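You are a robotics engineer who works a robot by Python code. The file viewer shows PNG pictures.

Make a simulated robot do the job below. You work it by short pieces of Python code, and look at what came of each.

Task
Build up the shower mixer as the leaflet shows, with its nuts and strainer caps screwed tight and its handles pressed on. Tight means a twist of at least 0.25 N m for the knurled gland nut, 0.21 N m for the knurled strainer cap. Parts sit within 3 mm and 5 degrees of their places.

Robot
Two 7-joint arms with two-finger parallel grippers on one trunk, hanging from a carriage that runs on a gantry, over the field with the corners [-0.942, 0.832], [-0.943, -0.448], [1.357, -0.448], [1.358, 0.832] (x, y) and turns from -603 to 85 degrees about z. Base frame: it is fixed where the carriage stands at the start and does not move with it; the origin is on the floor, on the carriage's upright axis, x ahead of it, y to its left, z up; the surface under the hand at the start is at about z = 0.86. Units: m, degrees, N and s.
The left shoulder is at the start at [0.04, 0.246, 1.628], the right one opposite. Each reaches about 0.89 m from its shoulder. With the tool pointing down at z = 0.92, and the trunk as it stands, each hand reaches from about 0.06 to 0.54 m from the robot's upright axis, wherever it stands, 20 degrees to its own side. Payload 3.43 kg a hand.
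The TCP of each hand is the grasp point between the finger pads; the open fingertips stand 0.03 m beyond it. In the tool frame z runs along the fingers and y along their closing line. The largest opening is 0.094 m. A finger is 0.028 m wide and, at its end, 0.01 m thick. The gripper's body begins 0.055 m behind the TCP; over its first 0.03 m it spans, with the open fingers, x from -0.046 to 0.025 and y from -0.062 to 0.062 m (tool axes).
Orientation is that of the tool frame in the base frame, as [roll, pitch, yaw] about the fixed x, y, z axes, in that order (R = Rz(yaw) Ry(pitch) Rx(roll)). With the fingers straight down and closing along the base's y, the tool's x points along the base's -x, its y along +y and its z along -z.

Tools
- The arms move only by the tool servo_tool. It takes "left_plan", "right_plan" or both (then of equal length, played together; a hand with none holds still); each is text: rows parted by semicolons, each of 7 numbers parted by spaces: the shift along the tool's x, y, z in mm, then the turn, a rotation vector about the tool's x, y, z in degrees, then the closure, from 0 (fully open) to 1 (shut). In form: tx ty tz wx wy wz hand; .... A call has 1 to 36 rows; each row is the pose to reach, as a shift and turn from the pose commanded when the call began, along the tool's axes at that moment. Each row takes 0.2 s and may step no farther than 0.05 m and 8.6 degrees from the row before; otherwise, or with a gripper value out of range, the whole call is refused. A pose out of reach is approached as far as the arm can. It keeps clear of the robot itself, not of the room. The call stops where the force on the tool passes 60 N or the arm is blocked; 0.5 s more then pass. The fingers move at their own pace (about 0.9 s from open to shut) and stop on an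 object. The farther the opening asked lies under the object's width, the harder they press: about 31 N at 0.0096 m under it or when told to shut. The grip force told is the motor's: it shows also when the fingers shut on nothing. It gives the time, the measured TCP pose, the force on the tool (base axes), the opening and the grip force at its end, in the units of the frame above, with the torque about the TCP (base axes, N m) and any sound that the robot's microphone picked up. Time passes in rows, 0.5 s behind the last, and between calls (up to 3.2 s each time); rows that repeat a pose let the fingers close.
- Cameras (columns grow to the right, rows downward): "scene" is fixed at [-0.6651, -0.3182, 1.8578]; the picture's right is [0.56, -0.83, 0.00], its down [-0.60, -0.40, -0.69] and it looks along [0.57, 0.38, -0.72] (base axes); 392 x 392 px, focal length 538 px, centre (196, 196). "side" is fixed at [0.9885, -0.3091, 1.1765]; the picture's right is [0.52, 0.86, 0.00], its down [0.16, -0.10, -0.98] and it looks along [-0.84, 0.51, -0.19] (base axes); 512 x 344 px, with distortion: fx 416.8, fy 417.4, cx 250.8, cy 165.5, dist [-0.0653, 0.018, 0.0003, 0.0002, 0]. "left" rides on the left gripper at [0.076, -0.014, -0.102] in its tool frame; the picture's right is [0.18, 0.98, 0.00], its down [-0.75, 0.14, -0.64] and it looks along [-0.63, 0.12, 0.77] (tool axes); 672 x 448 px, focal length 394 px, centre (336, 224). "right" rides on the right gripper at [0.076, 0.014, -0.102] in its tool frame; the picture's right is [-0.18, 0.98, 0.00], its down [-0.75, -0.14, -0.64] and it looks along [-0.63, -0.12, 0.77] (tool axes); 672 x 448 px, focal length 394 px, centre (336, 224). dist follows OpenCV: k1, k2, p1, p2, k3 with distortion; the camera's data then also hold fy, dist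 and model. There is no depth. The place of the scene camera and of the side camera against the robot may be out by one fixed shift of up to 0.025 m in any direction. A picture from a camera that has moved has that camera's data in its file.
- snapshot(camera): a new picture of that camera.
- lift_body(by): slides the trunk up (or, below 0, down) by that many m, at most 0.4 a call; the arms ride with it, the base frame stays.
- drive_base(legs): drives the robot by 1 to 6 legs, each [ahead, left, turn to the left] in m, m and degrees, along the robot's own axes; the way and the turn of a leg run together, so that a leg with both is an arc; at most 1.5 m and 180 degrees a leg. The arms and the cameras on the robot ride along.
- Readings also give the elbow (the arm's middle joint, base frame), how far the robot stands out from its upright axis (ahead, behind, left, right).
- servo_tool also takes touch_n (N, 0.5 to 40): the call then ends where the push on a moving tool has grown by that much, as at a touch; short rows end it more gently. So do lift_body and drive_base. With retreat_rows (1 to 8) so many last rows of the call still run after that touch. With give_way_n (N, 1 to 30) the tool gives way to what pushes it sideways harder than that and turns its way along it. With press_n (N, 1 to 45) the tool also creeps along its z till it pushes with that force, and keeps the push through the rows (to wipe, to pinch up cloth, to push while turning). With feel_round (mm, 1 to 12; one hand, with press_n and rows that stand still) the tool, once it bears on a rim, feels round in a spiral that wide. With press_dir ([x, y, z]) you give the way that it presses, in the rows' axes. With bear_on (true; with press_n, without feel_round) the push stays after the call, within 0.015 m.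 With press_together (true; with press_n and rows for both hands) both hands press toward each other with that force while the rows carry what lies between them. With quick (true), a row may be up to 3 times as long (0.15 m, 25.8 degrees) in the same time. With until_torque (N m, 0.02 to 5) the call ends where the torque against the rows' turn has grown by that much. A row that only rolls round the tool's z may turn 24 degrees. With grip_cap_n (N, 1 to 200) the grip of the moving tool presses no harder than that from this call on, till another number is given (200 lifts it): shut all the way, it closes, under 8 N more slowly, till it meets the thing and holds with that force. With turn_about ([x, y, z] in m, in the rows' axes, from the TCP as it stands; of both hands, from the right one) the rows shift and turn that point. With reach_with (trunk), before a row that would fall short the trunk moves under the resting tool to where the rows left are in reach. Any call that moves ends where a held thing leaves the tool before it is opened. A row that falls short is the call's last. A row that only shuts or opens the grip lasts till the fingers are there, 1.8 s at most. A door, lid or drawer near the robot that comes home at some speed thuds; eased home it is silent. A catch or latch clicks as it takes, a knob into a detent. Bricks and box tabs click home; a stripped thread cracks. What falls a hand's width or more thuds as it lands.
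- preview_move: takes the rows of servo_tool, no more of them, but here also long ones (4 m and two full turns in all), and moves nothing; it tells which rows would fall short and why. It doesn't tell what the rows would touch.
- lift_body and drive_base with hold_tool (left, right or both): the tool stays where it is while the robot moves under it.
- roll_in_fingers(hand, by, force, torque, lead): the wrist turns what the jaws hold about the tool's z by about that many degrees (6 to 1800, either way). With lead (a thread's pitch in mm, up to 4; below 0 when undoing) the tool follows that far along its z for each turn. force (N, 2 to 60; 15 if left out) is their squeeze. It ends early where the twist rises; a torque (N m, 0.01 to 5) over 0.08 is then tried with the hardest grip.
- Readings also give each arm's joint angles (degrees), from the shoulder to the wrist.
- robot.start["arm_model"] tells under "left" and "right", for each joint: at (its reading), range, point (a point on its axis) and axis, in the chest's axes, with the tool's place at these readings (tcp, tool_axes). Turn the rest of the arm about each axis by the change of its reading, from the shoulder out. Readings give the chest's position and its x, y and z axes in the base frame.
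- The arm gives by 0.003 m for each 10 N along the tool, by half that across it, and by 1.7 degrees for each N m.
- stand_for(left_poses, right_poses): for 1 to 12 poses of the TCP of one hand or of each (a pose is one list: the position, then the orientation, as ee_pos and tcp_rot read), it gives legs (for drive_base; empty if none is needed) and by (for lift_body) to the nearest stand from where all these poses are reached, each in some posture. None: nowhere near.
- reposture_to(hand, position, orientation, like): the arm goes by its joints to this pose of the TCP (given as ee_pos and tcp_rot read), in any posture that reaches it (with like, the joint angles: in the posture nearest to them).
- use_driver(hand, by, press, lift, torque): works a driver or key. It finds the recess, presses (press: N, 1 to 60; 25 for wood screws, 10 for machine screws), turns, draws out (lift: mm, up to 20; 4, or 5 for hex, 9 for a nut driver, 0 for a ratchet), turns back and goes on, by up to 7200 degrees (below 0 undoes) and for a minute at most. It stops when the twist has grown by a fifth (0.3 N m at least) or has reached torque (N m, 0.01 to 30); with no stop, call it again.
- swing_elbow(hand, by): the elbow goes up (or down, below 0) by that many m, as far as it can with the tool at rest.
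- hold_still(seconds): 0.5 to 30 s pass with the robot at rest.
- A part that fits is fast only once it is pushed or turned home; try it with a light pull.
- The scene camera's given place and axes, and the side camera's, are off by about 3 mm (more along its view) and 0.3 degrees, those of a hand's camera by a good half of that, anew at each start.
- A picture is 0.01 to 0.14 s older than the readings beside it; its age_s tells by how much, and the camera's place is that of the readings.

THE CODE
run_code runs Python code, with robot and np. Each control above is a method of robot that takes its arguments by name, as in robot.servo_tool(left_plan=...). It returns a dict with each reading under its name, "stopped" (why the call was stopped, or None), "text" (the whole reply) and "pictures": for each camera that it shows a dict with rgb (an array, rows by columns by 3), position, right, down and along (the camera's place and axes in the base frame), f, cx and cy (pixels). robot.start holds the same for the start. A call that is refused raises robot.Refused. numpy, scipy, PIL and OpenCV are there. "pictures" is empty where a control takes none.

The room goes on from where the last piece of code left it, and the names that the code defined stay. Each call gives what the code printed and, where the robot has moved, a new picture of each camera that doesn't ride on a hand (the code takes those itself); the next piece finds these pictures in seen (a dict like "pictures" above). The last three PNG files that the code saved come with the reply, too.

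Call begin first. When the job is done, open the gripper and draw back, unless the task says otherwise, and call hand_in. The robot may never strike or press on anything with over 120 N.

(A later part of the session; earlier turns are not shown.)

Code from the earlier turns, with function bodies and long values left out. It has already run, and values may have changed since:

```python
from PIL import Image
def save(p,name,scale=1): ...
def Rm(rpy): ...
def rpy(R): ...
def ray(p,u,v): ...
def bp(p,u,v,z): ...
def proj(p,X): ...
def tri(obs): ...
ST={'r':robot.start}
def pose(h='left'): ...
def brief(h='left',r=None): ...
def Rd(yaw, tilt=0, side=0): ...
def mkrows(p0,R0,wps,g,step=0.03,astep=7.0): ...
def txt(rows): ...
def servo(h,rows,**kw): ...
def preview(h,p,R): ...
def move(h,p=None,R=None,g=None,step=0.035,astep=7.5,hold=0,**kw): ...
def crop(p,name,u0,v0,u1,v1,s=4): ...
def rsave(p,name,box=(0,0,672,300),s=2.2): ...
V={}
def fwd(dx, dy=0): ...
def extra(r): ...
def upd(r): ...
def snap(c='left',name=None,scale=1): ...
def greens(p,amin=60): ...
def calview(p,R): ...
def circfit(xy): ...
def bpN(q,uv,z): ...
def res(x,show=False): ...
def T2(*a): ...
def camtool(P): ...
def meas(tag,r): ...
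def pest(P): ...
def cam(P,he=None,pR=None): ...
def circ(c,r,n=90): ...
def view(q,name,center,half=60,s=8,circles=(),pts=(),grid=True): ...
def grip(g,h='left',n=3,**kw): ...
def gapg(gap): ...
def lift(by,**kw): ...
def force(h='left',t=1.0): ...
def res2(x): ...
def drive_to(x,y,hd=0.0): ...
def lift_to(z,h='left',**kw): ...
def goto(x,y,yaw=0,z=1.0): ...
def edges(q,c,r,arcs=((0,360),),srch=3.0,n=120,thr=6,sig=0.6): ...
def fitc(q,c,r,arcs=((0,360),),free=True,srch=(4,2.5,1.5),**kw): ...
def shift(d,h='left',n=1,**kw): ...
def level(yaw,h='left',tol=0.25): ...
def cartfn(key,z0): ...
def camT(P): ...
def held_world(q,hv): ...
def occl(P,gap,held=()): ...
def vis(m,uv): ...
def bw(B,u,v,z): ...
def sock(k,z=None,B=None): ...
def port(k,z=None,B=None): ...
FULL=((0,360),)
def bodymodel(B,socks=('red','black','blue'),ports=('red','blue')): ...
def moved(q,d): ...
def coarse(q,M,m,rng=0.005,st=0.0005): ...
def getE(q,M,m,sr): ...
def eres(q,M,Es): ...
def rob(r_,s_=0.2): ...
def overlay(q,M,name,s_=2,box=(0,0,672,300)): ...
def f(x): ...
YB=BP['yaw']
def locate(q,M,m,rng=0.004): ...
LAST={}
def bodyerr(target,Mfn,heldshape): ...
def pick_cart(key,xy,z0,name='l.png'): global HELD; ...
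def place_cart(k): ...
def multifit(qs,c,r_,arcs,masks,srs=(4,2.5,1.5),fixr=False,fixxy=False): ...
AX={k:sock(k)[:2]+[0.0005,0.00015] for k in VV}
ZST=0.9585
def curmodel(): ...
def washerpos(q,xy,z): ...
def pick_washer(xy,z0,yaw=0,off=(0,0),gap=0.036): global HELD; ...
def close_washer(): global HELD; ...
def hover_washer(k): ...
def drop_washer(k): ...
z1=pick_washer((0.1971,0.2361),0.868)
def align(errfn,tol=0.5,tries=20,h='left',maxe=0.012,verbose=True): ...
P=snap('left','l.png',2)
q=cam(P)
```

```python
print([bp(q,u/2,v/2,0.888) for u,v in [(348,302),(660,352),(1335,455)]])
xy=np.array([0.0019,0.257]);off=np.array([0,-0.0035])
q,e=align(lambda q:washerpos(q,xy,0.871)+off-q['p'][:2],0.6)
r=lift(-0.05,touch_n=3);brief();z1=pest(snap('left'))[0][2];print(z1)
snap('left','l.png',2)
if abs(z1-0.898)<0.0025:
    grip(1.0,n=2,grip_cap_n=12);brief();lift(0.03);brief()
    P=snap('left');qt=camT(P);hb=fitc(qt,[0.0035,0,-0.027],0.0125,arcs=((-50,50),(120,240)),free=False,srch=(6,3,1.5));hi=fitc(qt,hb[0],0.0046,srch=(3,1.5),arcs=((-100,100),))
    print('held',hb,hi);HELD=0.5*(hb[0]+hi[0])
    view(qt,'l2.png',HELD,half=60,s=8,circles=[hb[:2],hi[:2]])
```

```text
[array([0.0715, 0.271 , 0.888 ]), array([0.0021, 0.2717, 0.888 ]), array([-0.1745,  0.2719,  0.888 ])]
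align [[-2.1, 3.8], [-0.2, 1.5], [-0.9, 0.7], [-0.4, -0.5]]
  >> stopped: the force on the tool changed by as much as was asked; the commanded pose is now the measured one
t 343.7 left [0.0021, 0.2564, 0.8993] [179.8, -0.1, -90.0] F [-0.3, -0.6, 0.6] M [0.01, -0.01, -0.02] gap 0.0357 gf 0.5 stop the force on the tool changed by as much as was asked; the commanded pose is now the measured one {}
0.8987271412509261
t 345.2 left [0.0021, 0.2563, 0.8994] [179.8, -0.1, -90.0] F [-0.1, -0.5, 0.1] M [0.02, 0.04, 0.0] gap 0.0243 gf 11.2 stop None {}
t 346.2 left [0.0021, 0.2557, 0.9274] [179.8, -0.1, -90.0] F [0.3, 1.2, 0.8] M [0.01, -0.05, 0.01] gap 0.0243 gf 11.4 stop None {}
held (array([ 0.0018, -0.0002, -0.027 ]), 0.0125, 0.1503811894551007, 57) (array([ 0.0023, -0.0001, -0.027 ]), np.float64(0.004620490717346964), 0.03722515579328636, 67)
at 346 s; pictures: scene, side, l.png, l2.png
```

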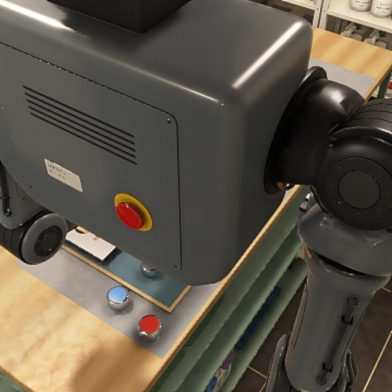

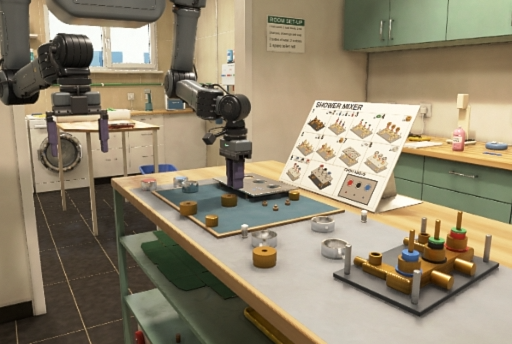

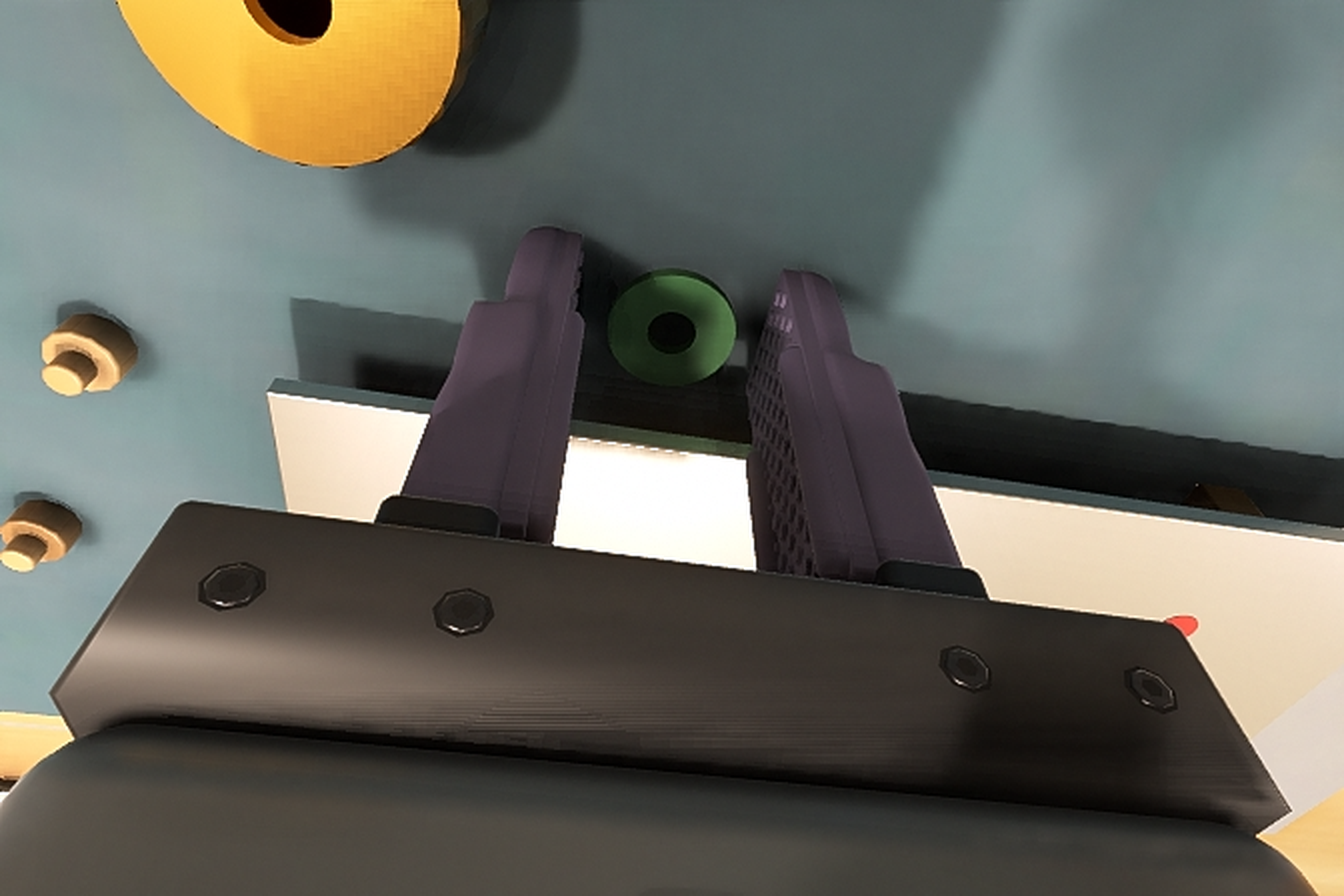

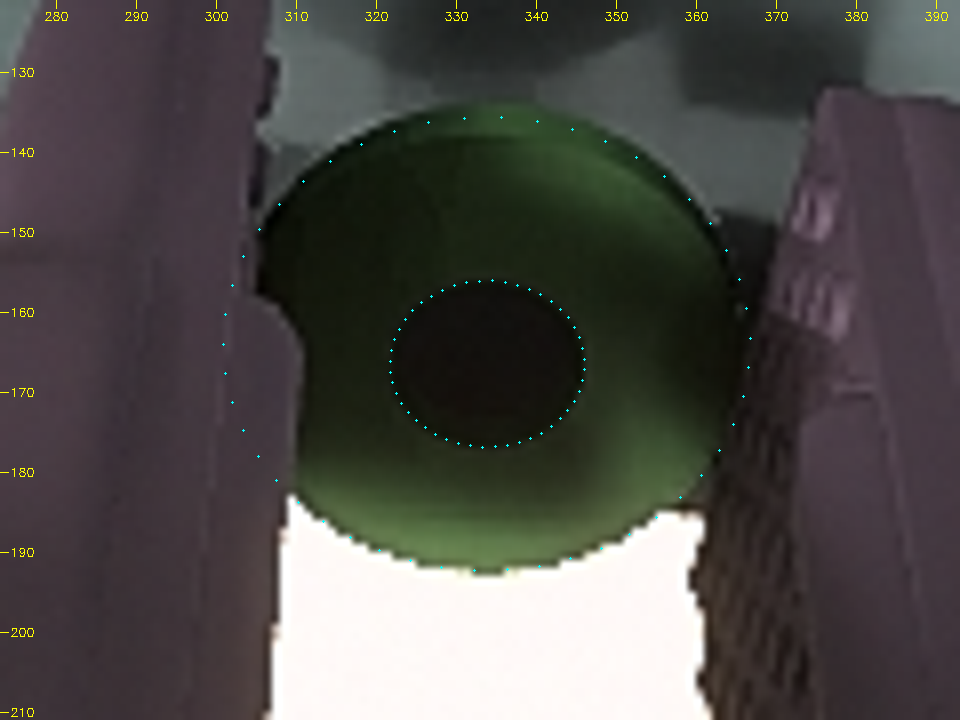

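```python
HELD=np.array([0.0025,-0.00015,-0.0275])
hover_washer('blue')
```

```text
align [[-1.7, -1.1], [-0.7, 0.1], [-0.5, 0.1], [0.4, 0.8], [1.0, -0.3], [-0.1, -0.9], [0.9, -0.1], [0.9, -0.2], [0.3, 0.8], [-0.8, 0.1], [-0.6, 0.2], [-0.6, 0.2], [0.1, -0.9], [0.0, -0.6], [0.2, -0.6], [-0.6, 0.3], [1.2, -0.3], [0.4, 0.8], [-0.2, 0.3]]
[-0.2644 -0.124   0.1346] (0.111, 482) [0.6076 0.2264 0.9648] [0.6074 0.2267 0.9585]
at 366 s; pictures: scene, side, l.png, l2.png
```

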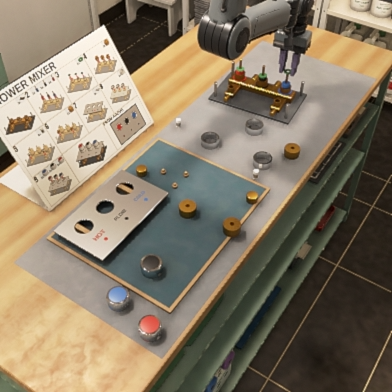

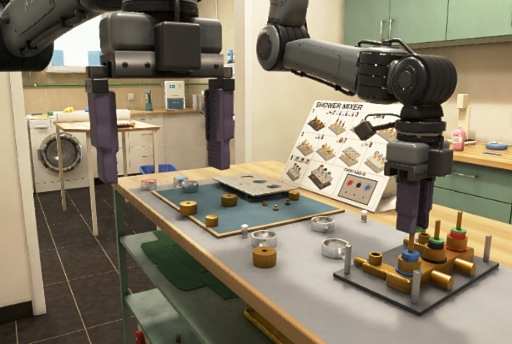

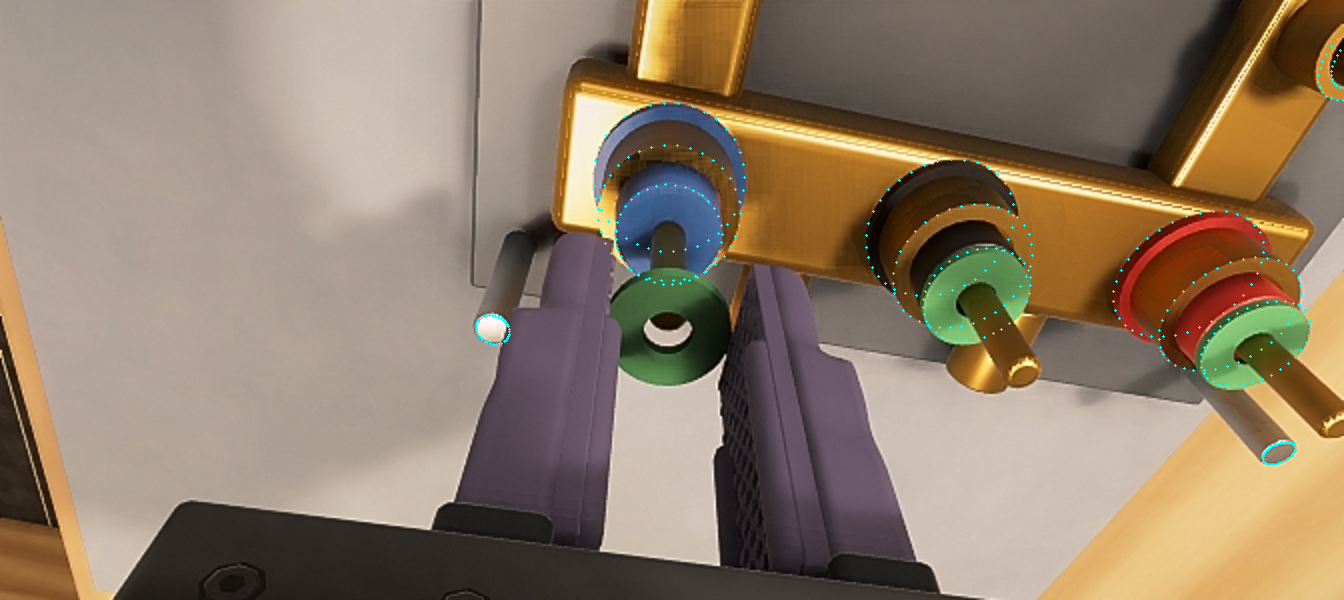

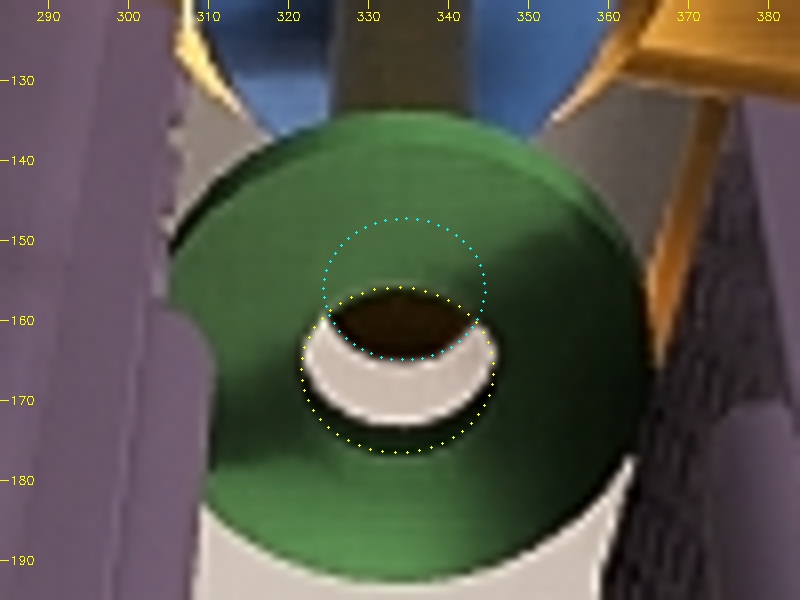

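```python
ok=drop_washer('blue');print(ok)
if ok:
    lift_to(1.03);goto(0.40,0.094,0,1.03);level(0);grip(gapg(0.07));lift_to(0.95)
    P=snap('left');q=cam(P);V['n3']=P
    view(q,'l3.png',[0.4002,0.0941,0.875],half=80,s=7,circles=[([0.4002,0.0941,0.882],0.02),([0.4002,0.0941,0.86],0.02)])
```

```text
t 367.2 left [0.6048, 0.2261, 0.9798] [-180.0, 0.0, -173.8] F [0.3, -0.7, -0.4] M [-0.03, -0.01, 0.02] gap 0.0243 gf 11.4 stop None {}
  >> stopped: the force on the tool changed by as much as was asked; the commanded pose is now the measured one
t 369.4 left [0.6036, 0.2267, 0.9561] [-180.0, -0.1, -173.8] F [0.0, -0.1, -0.5] M [-0.03, 0.02, 0.01] gap 0.0243 gf 11.2 stop the force on the tool changed by as much as was asked; the commanded pose is now the measured one {}
washer top 0.9288710594377825
True
at 378 s; pictures: scene, side, l.png, l2.png, l3.png
```

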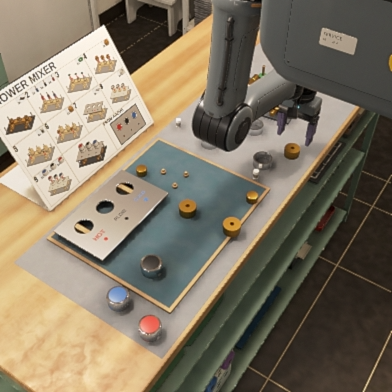

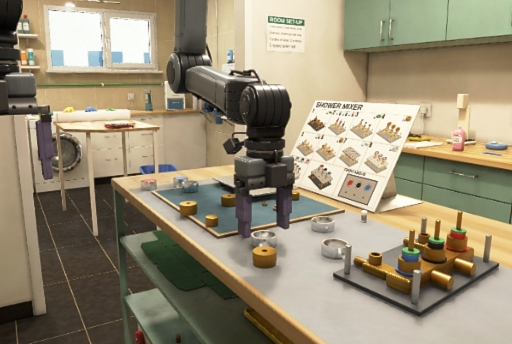

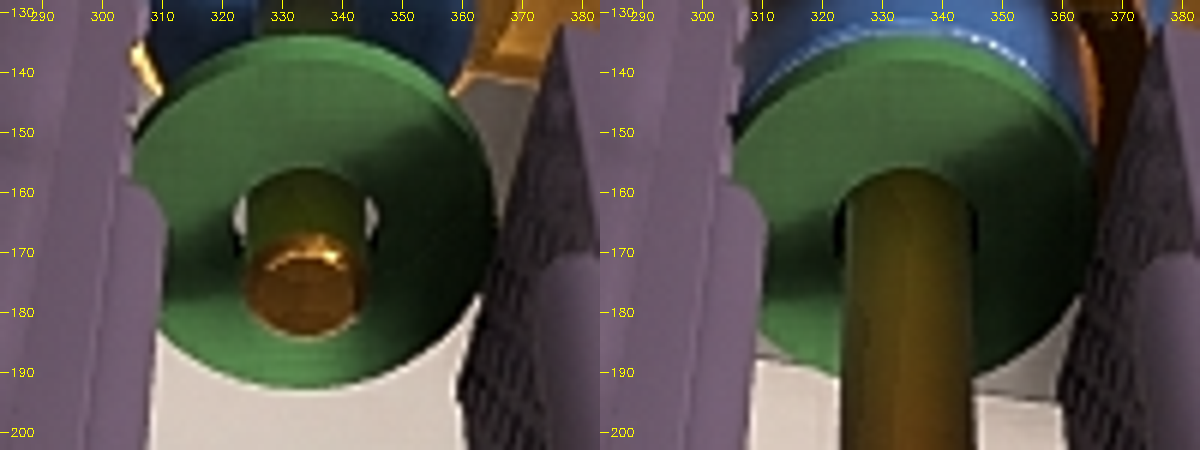

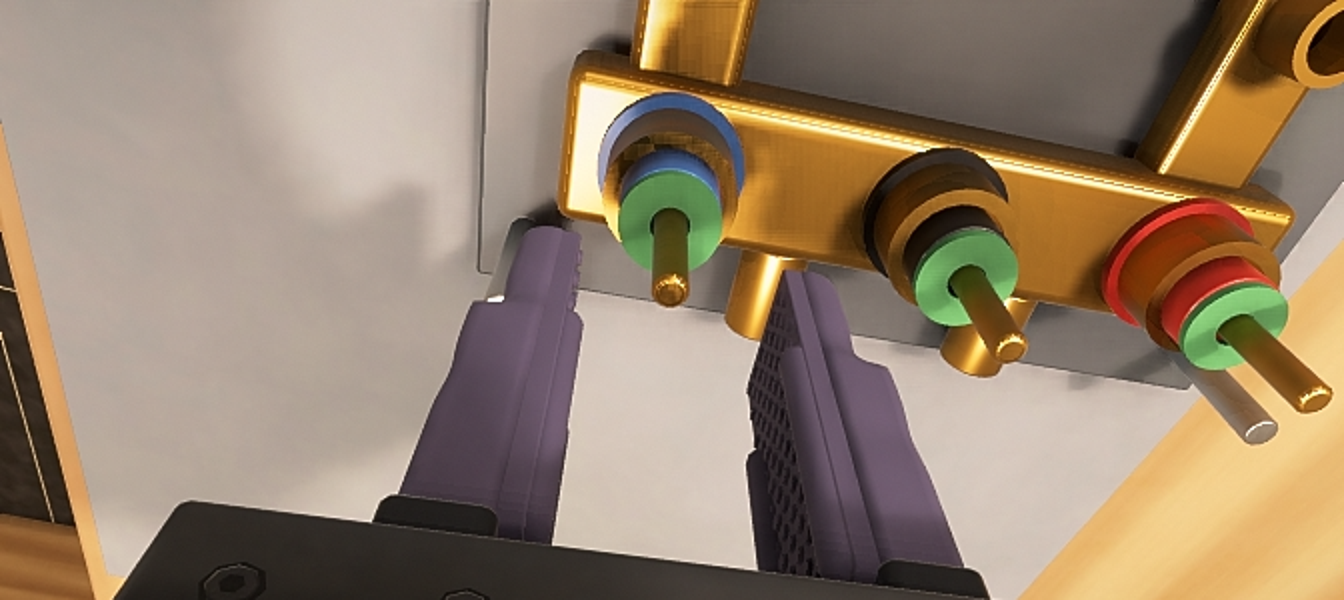

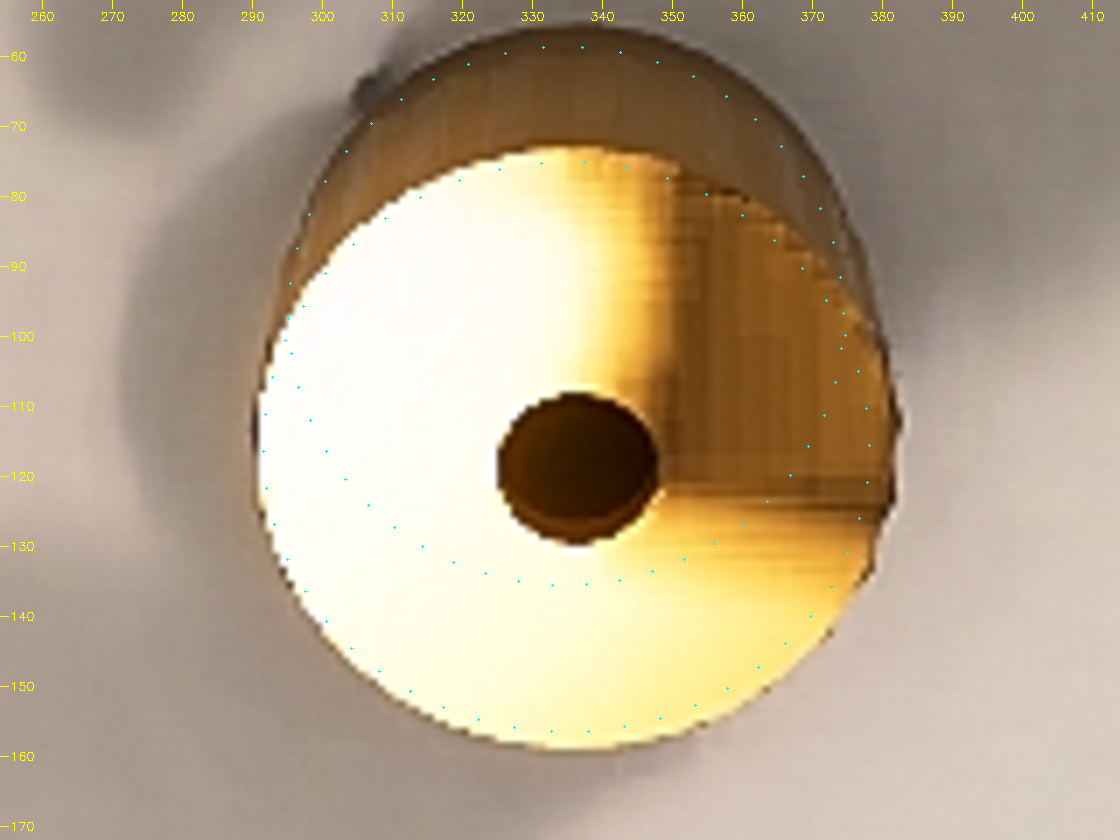

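```python
b=fitc(q,[0.4002,0.0948,0.86],0.021,arcs=((-70,70),));print(b)
for z in(0.880,0.882,0.884): print(fitc(q,[0.4002,0.0948,z],0.021),fitc(q,bp(q,336.5,119,z),0.0053))
def nutM(xy,z0): return [(np.r_[xy,z0+0.022],0.0211,FULL),(np.r_[xy,z0+0.022],0.0053,FULL),(np.r_[xy,z0],0.0211,((-70,70),))]
def pick_round(xy,z0,Mfn,tipz,gap,cap,yaw=0,hover=0.09,tol=0.4,go=True):
    xy=np.array(xy,float)
    if go:
        if pose()[0][2]<1.025: lift_to(1.03)
        move('left',None,Rd(yaw));goto(xy[0],xy[1],yaw,1.03);level(yaw,tol=0.2)
    grip(gapg(gap));lift_to(z0+hover)
    P=snap('left');q=cam(P);d=coarse(q,Mfn(xy,z0),occl(P,gap),0.006);xy=xy-d[:2];print('found',xy)
    def f(q):
        q2=locate(q,Mfn(xy,z0),occl(q,gap));LAST['q']=q2;return xy-q2['p'][:2]
    q,e=align(f,tol);q2=LAST['q'];print(q2['fit'],q2['d'][:3]*1000)
    LAST['im']=view(q2,None,np.r_[xy,z0+0.015],half=70,s=5,circles=[m[:2] for m in Mfn(xy,z0)])
    r=lift(z0+tipz+0.03-q['p'][2],touch_n=4)
    if r['stopped']: raise RuntimeError('touch')
    z1=pest(snap('left'))[0][2]
    grip(1.0,n=2,grip_cap_n=cap);brief()
    lift(0.03);brief()
    return z0-z1
def held_fit(Mfn,hz,name='l.png',shape=()):
    global HELD
    P=snap('left');qt=camT(P);M=Mfn(np.zeros(2),hz);q2=locate(qt,M,occl(P,ST['r']['left_finger_gap']))
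    HELD=np.array([0,0,hz])-q2['d'][:3];print('held',HELD*1000,q2['fit'],np.degrees(q2['d'][3:]))
    im2=view(q2,None,[0,0,hz+0.015],half=70,s=5,circles=[m[:2] for m in M])
    Image.fromarray(np.hstack([LAST['im'],im2])).save(name)
hz=pick_round((0.4002,0.0948),0.86,nutM,0.006,0.06,20,go=False);print(hz)
held_fit(nutM,hz)
```

```text
(array([0.3993, 0.0946, 0.86  ]), np.float64(0.020637949564157616), 0.05569960841843996, 45)
(array([0.4012, 0.0949, 0.88  ]), np.float64(0.021291363362051872), 0.07862710103235561, 118) (array([0.4012, 0.095 , 0.88  ]), np.float64(0.005401481570085024), 0.05837574619286254, 120)
(array([0.4003, 0.0947, 0.882 ]), np.float64(0.02104522693515855), 0.0802300517942639, 118) (array([0.4003, 0.0948, 0.882 ]), np.float64(0.005339414604437257), 0.05655260113214587, 120)
(array([0.3994, 0.0946, 0.884 ]), np.float64(0.020797610939574256), 0.07531663379702937, 118) (array([0.3993, 0.0947, 0.884 ]), np.float64(0.005276120322316848), 0.0586074127378977, 120)
found [0.4007 0.0958]
align [[3.1, 1.1], [-0.5, 0.3], [-0.7, 0.4], [0.5, -0.4], [0.5, -0.3], [-0.3, -1.0], [-0.0, 0.1]]
(0.121, 235) [-0.7288  0.2429 -1.23  ]
t 389.9 left [0.4013, 0.0953, 0.8957] [-179.9, -0.1, -180.0] F [-0.8, -0.7, 0.1] M [0.02, -0.01, 0.0] gap 0.0394 gf 18.6 stop None {}
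t 390.9 left [0.4004, 0.0951, 0.9246] [-179.9, -0.1, -180.0] F [0.5, -0.4, -0.9] M [-0.02, -0.01, 0.0] gap 0.0394 gf 18.2 stop None {}
-0.03507056534431463
held [ -0.8288   0.031  -34.9979] (0.167, 130) [ 0.0085 -0.0275 -0.    ]
at 391 s; pictures: scene, side, l.png
```

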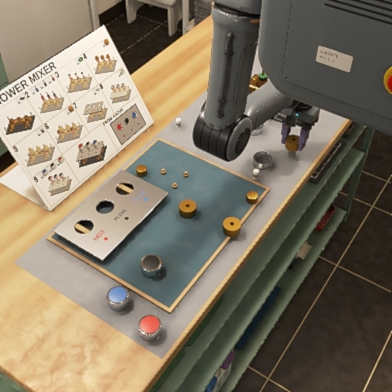

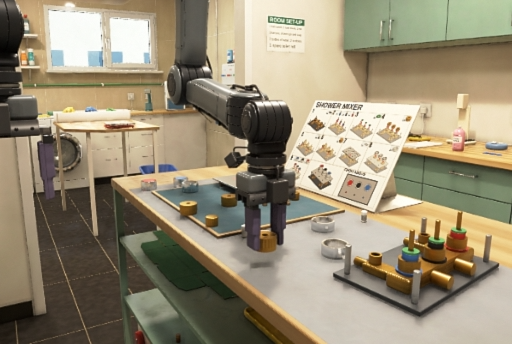

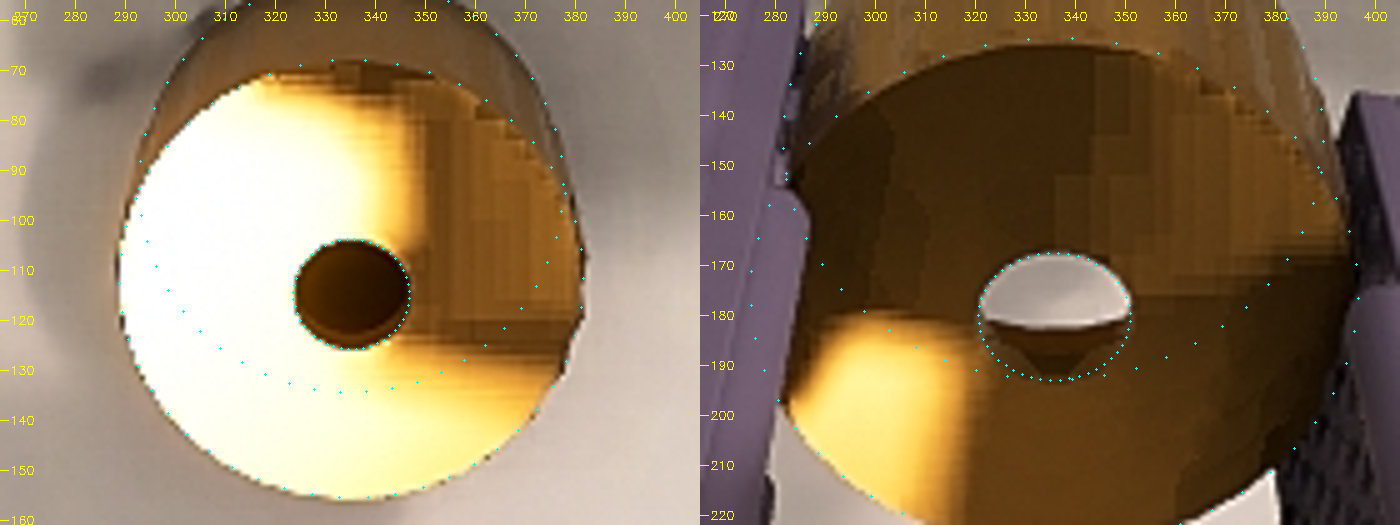

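```python
def nutM(xy,z0): return [(np.r_[xy,z0+0.024],0.0206,FULL),(np.r_[xy,z0+0.024],0.0052,FULL),(np.r_[xy,z0],0.0206,((-70,70),))]
held_fit(nutM,hz,'l3.png')
def hover_part(t,zb,shape,tol=0.4,yaw=None,zc=1.04):
    yaw=YB if yaw is None else yaw
    lift_to(zc);move('left',None,Rd(yaw));goto(t[0],t[1],yaw,zc);level(yaw,tol=0.2)
    lift_to(zb-HELD[2])
    return realign(t,shape,tol)
def realign(t,shape,tol=0.4):
    q,e=align(bodyerr(t,curmodel,[(HELD,)+tuple(shape)]),tol)
    q2=LAST['q'];print(q2['d'][:3]*1000,q2['fit'],held_world(q2,HELD),t)
    overlay(q2,curmodel(),'l.png');return q2
q2=hover_part(AX['red'],ZST+0.003,(0.021,0.024))
```

```text
held [ -1.8185  -0.18   -35.2429] (0.053, 150) [ 0.0021 -0.011   0.    ]
align [[2.0, 0.6], [-0.3, -0.3]]
[-0.151  -0.2662  0.4853] (0.072, 340) [0.5918 0.3761 0.9618] [0.5915 0.3758]
at 400 s; pictures: scene, side, l3.png, l.png
```

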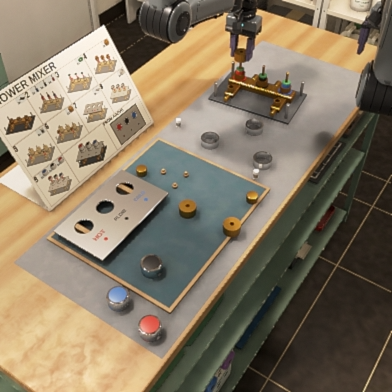

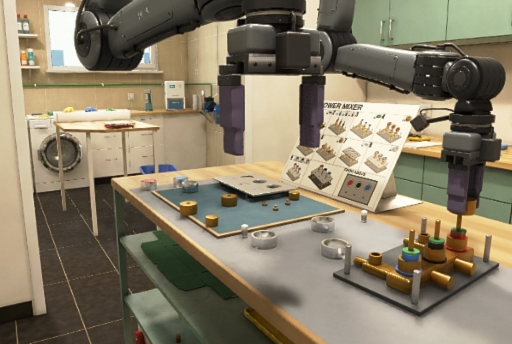

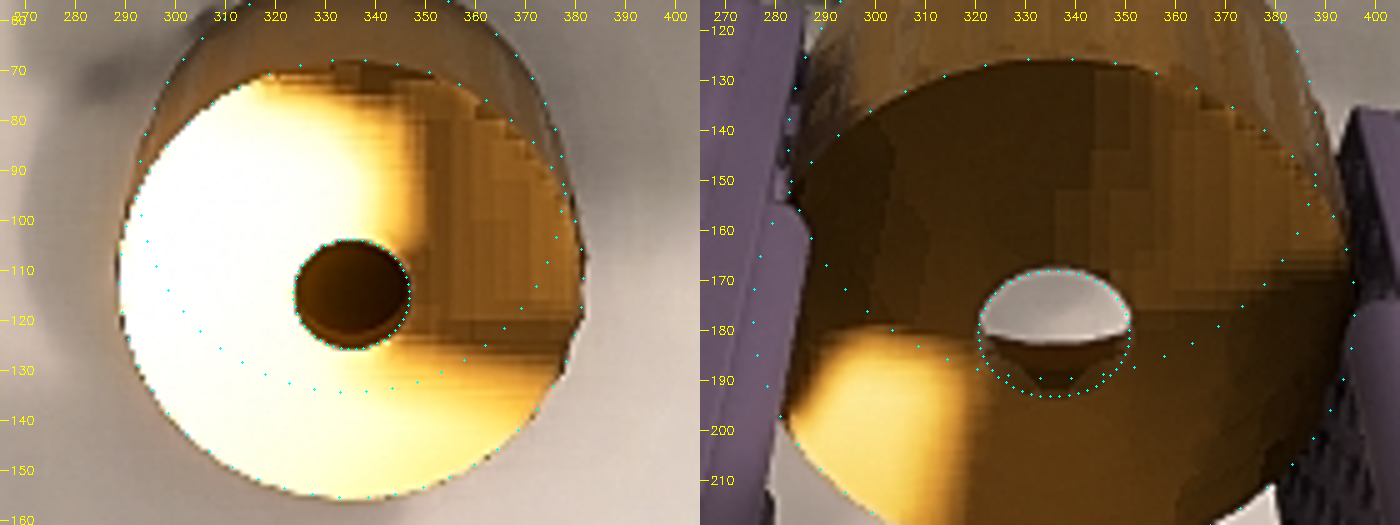

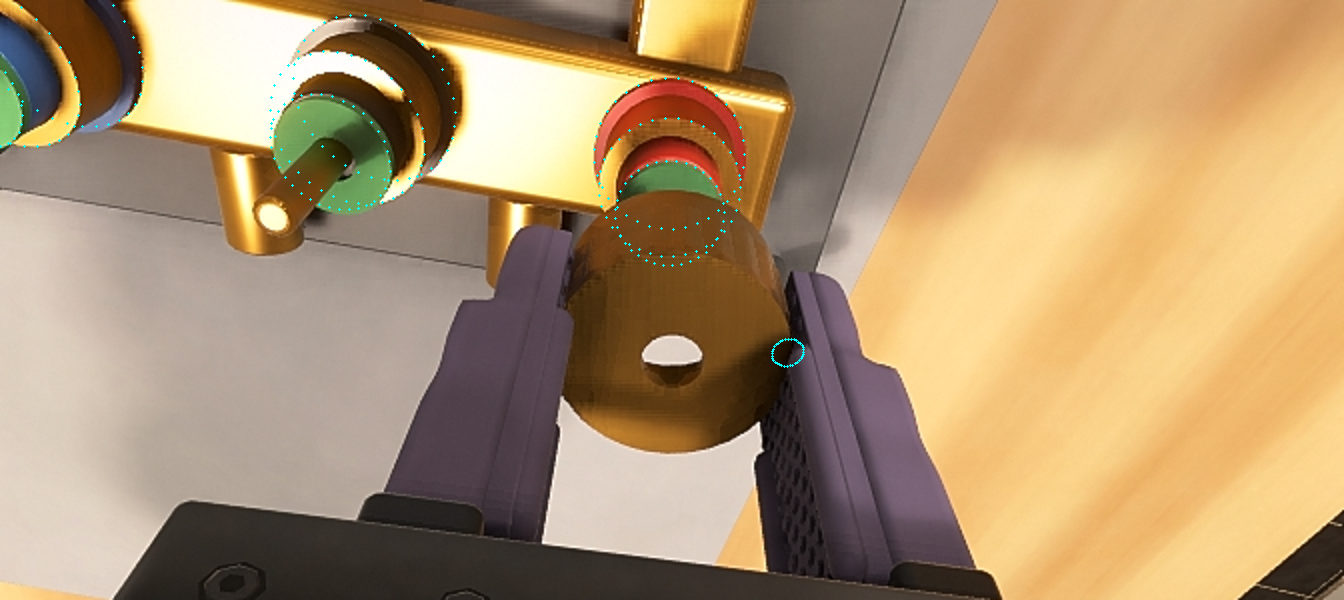

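```python
r=lift(-0.032,touch_n=3);brief()
q=cam(snap('left'));print(held_world(q,HELD));im1=overlay(q,[],None);im2=im1
if not r['stopped']:
    r=lift(-0.028,touch_n=3);brief()
    q=cam(snap('left'));print(held_world(q,HELD));im2=overlay(q,[],None)
Image.fromarray(np.vstack([im1,im2])).save('l.png')
crop(snap('side'),'d.png',380,190,500,290,8)
```

```text
t 402.8 left [0.5945, 0.3756, 0.9651] [-179.9, 0.1, -173.9] F [0.2, -0.1, -1.7] M [-0.02, 0.01, -0.01] gap 0.0394 gf 17.9 stop None {}
[0.5923 0.376  0.9301]
  >> stopped: the force on the tool changed by as much as was asked; the commanded pose is now the measured one
t 404.5 left [0.5944, 0.377, 0.9515] [-179.9, 0.1, -173.9] F [-0.6, 0.1, -1.3] M [0.0, -0.03, -0.01] gap 0.0387 gf 16.1 stop the force on the tool changed by as much as was asked; the commanded pose is now the measured one {}
[0.5924 0.3762 0.9162]
at 404 s; pictures: scene, side, l.png, d.png
```

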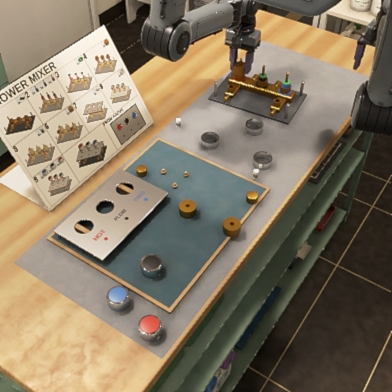

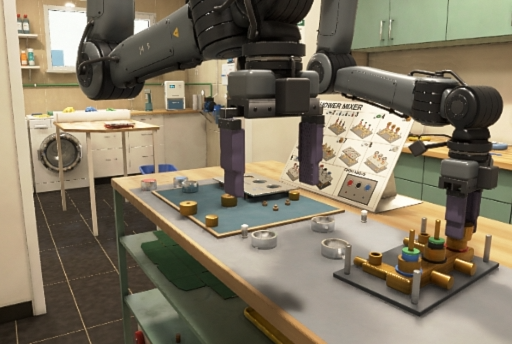

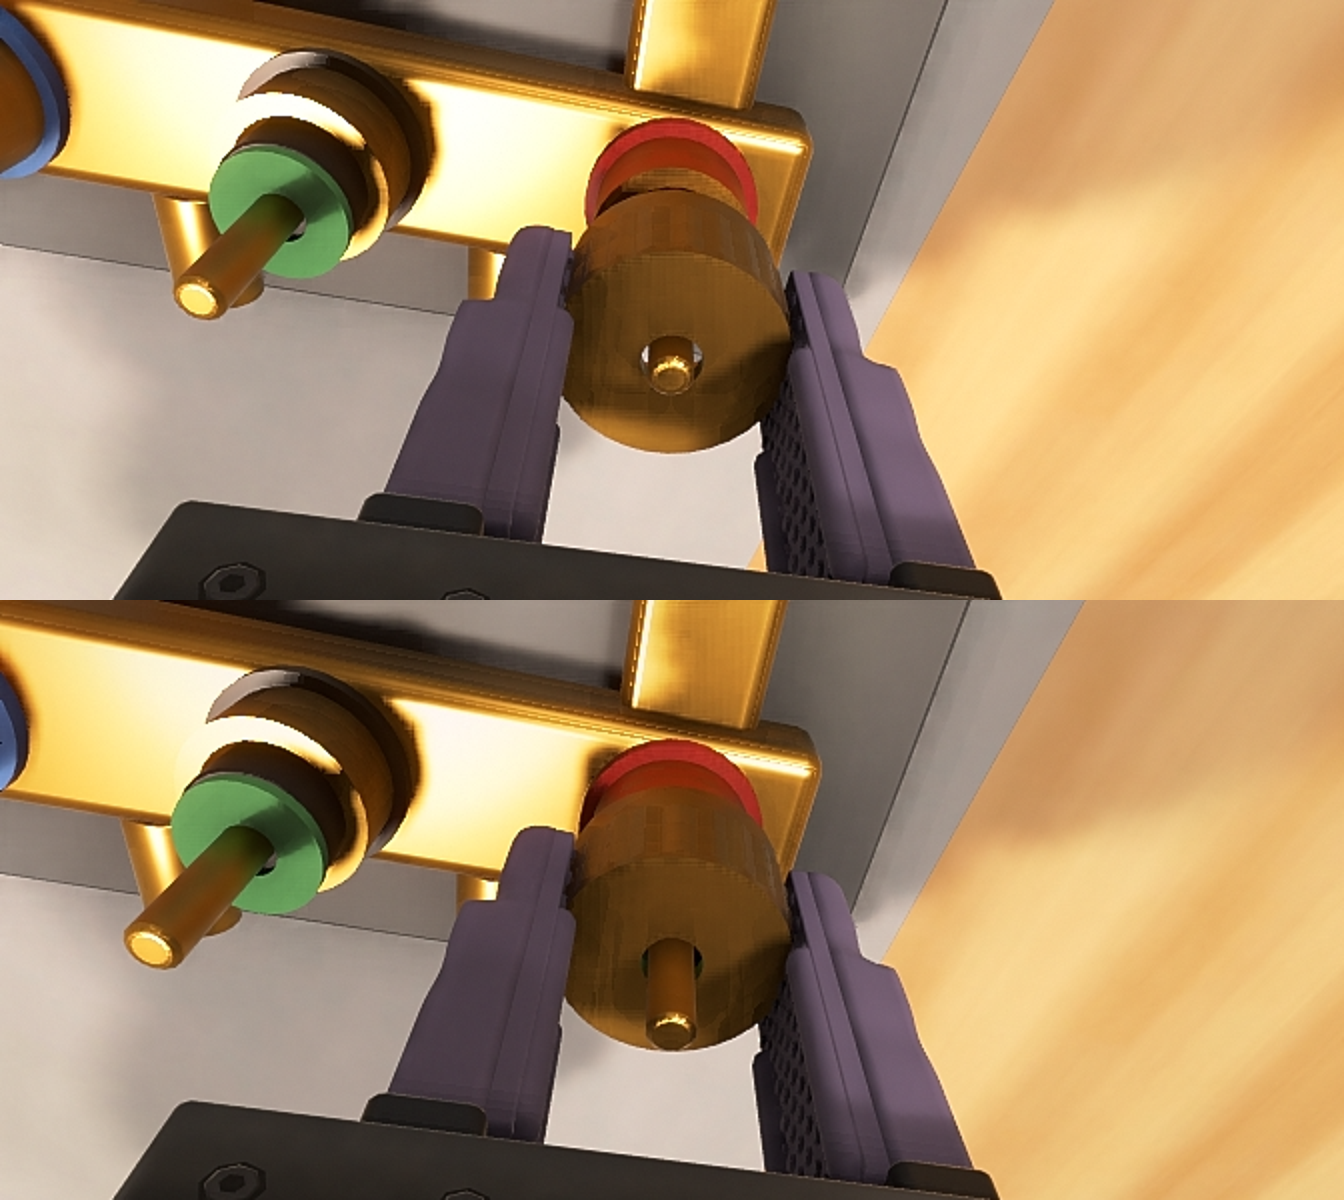

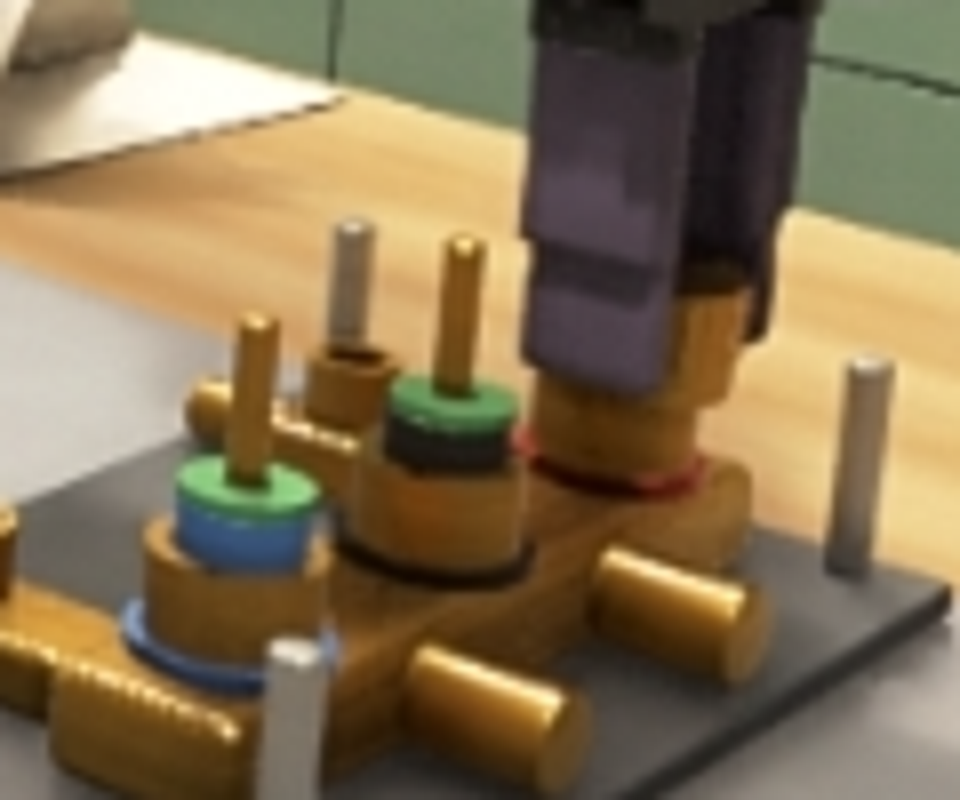

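```python
held_fit(nutM,HELD[2],'l3.png')
P=snap('left');q2=locate(cam(P),curmodel(),occl(P,0.0387,[(HELD,0.021,0.024)]));print(q2['fit'],held_world(q2,HELD),AX['red'],sock('red'))
overlay(q2,curmodel(),'l.png')
```

```text
held [ -2.6412  -0.1183 -34.7884] (0.104, 94) [-0.0017 -0.0299  0.    ]
(0.066, 200) [0.5916 0.3761 0.9172] [0.5915 0.3758] [0.591  0.3757 0.9137]
at 404 s; pictures: l3.png, l.png
```

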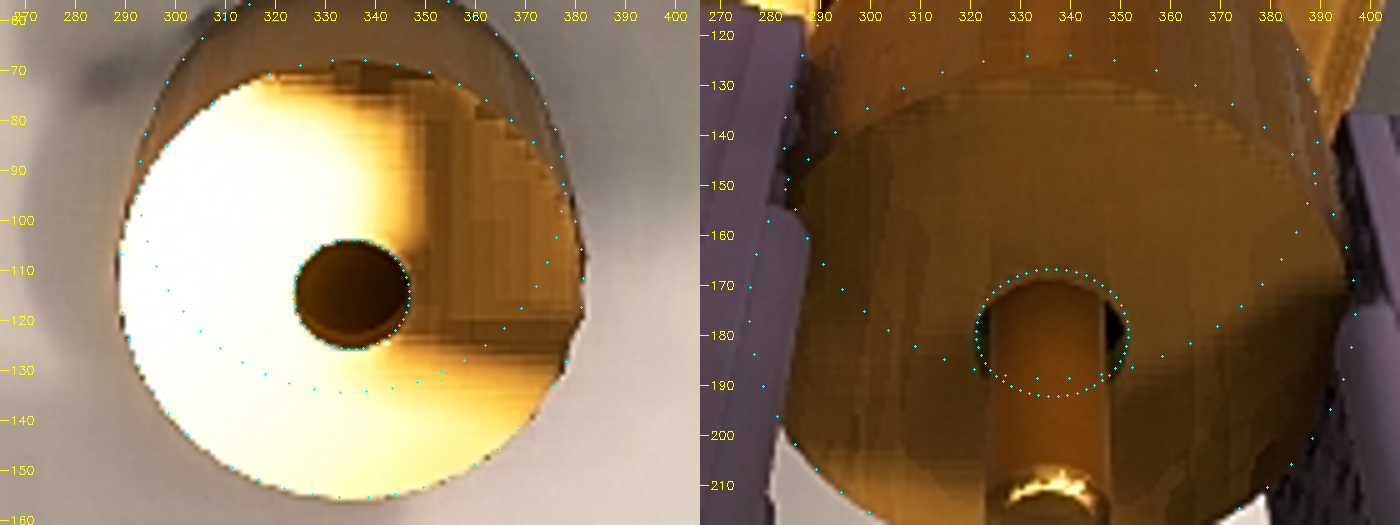

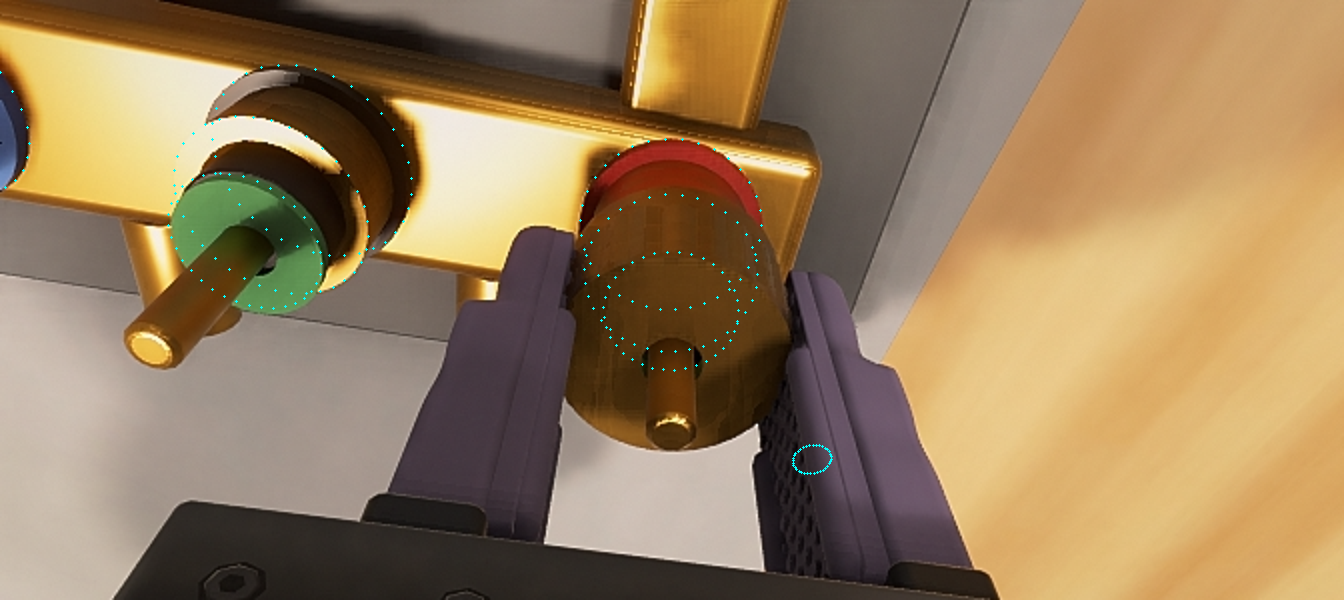

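```python
shift([-0.001,-0.0002,0]);brief()
P=snap('left');q2=locate(cam(P),curmodel(),occl(P,0.0387,[(HELD,0.021,0.024)]));print(q2['fit'],q2['p'])
r=lift(-0.012,touch_n=2.5);brief()
P=snap('left');q2=locate(cam(P),curmodel(),occl(P,0.0387,[(HELD,0.021,0.024)]));print(q2['fit'],q2['p'],held_world(q2,HELD))
M=nutM(AX['red'],held_world(q2,HELD)[2])
view(q2,'l.png',np.r_[AX['red'],0.925],half=110,s=5,circles=[m[:2] for m in M])
crop(snap('side'),'d.png',380,190,500,290,8)
```

```text
t 405.0 left [0.592, 0.3763, 0.9524] [-179.9, 0.1, -173.9] F [-0.2, 0.0, -1.0] M [0.04, -0.02, 0.0] gap 0.0387 gf 16.0 stop None {}
(0.065, 199) [0.5923 0.3769 0.9526]
  >> stopped: the force on the tool changed by as much as was asked; the commanded pose is now the measured one
t 405.8 left [0.5926, 0.3762, 0.9527] [-179.9, 0.1, -173.9] F [0.5, 0.4, -0.7] M [-0.04, -0.03, -0.01] gap 0.0387 gf 15.7 stop the force on the tool changed by as much as was asked; the commanded pose is now the measured one {}
(0.06, 205) [0.5925 0.3768 0.9521] [0.5899 0.3763 0.9173]
at 406 s; pictures: scene, side, l.png, d.png
```

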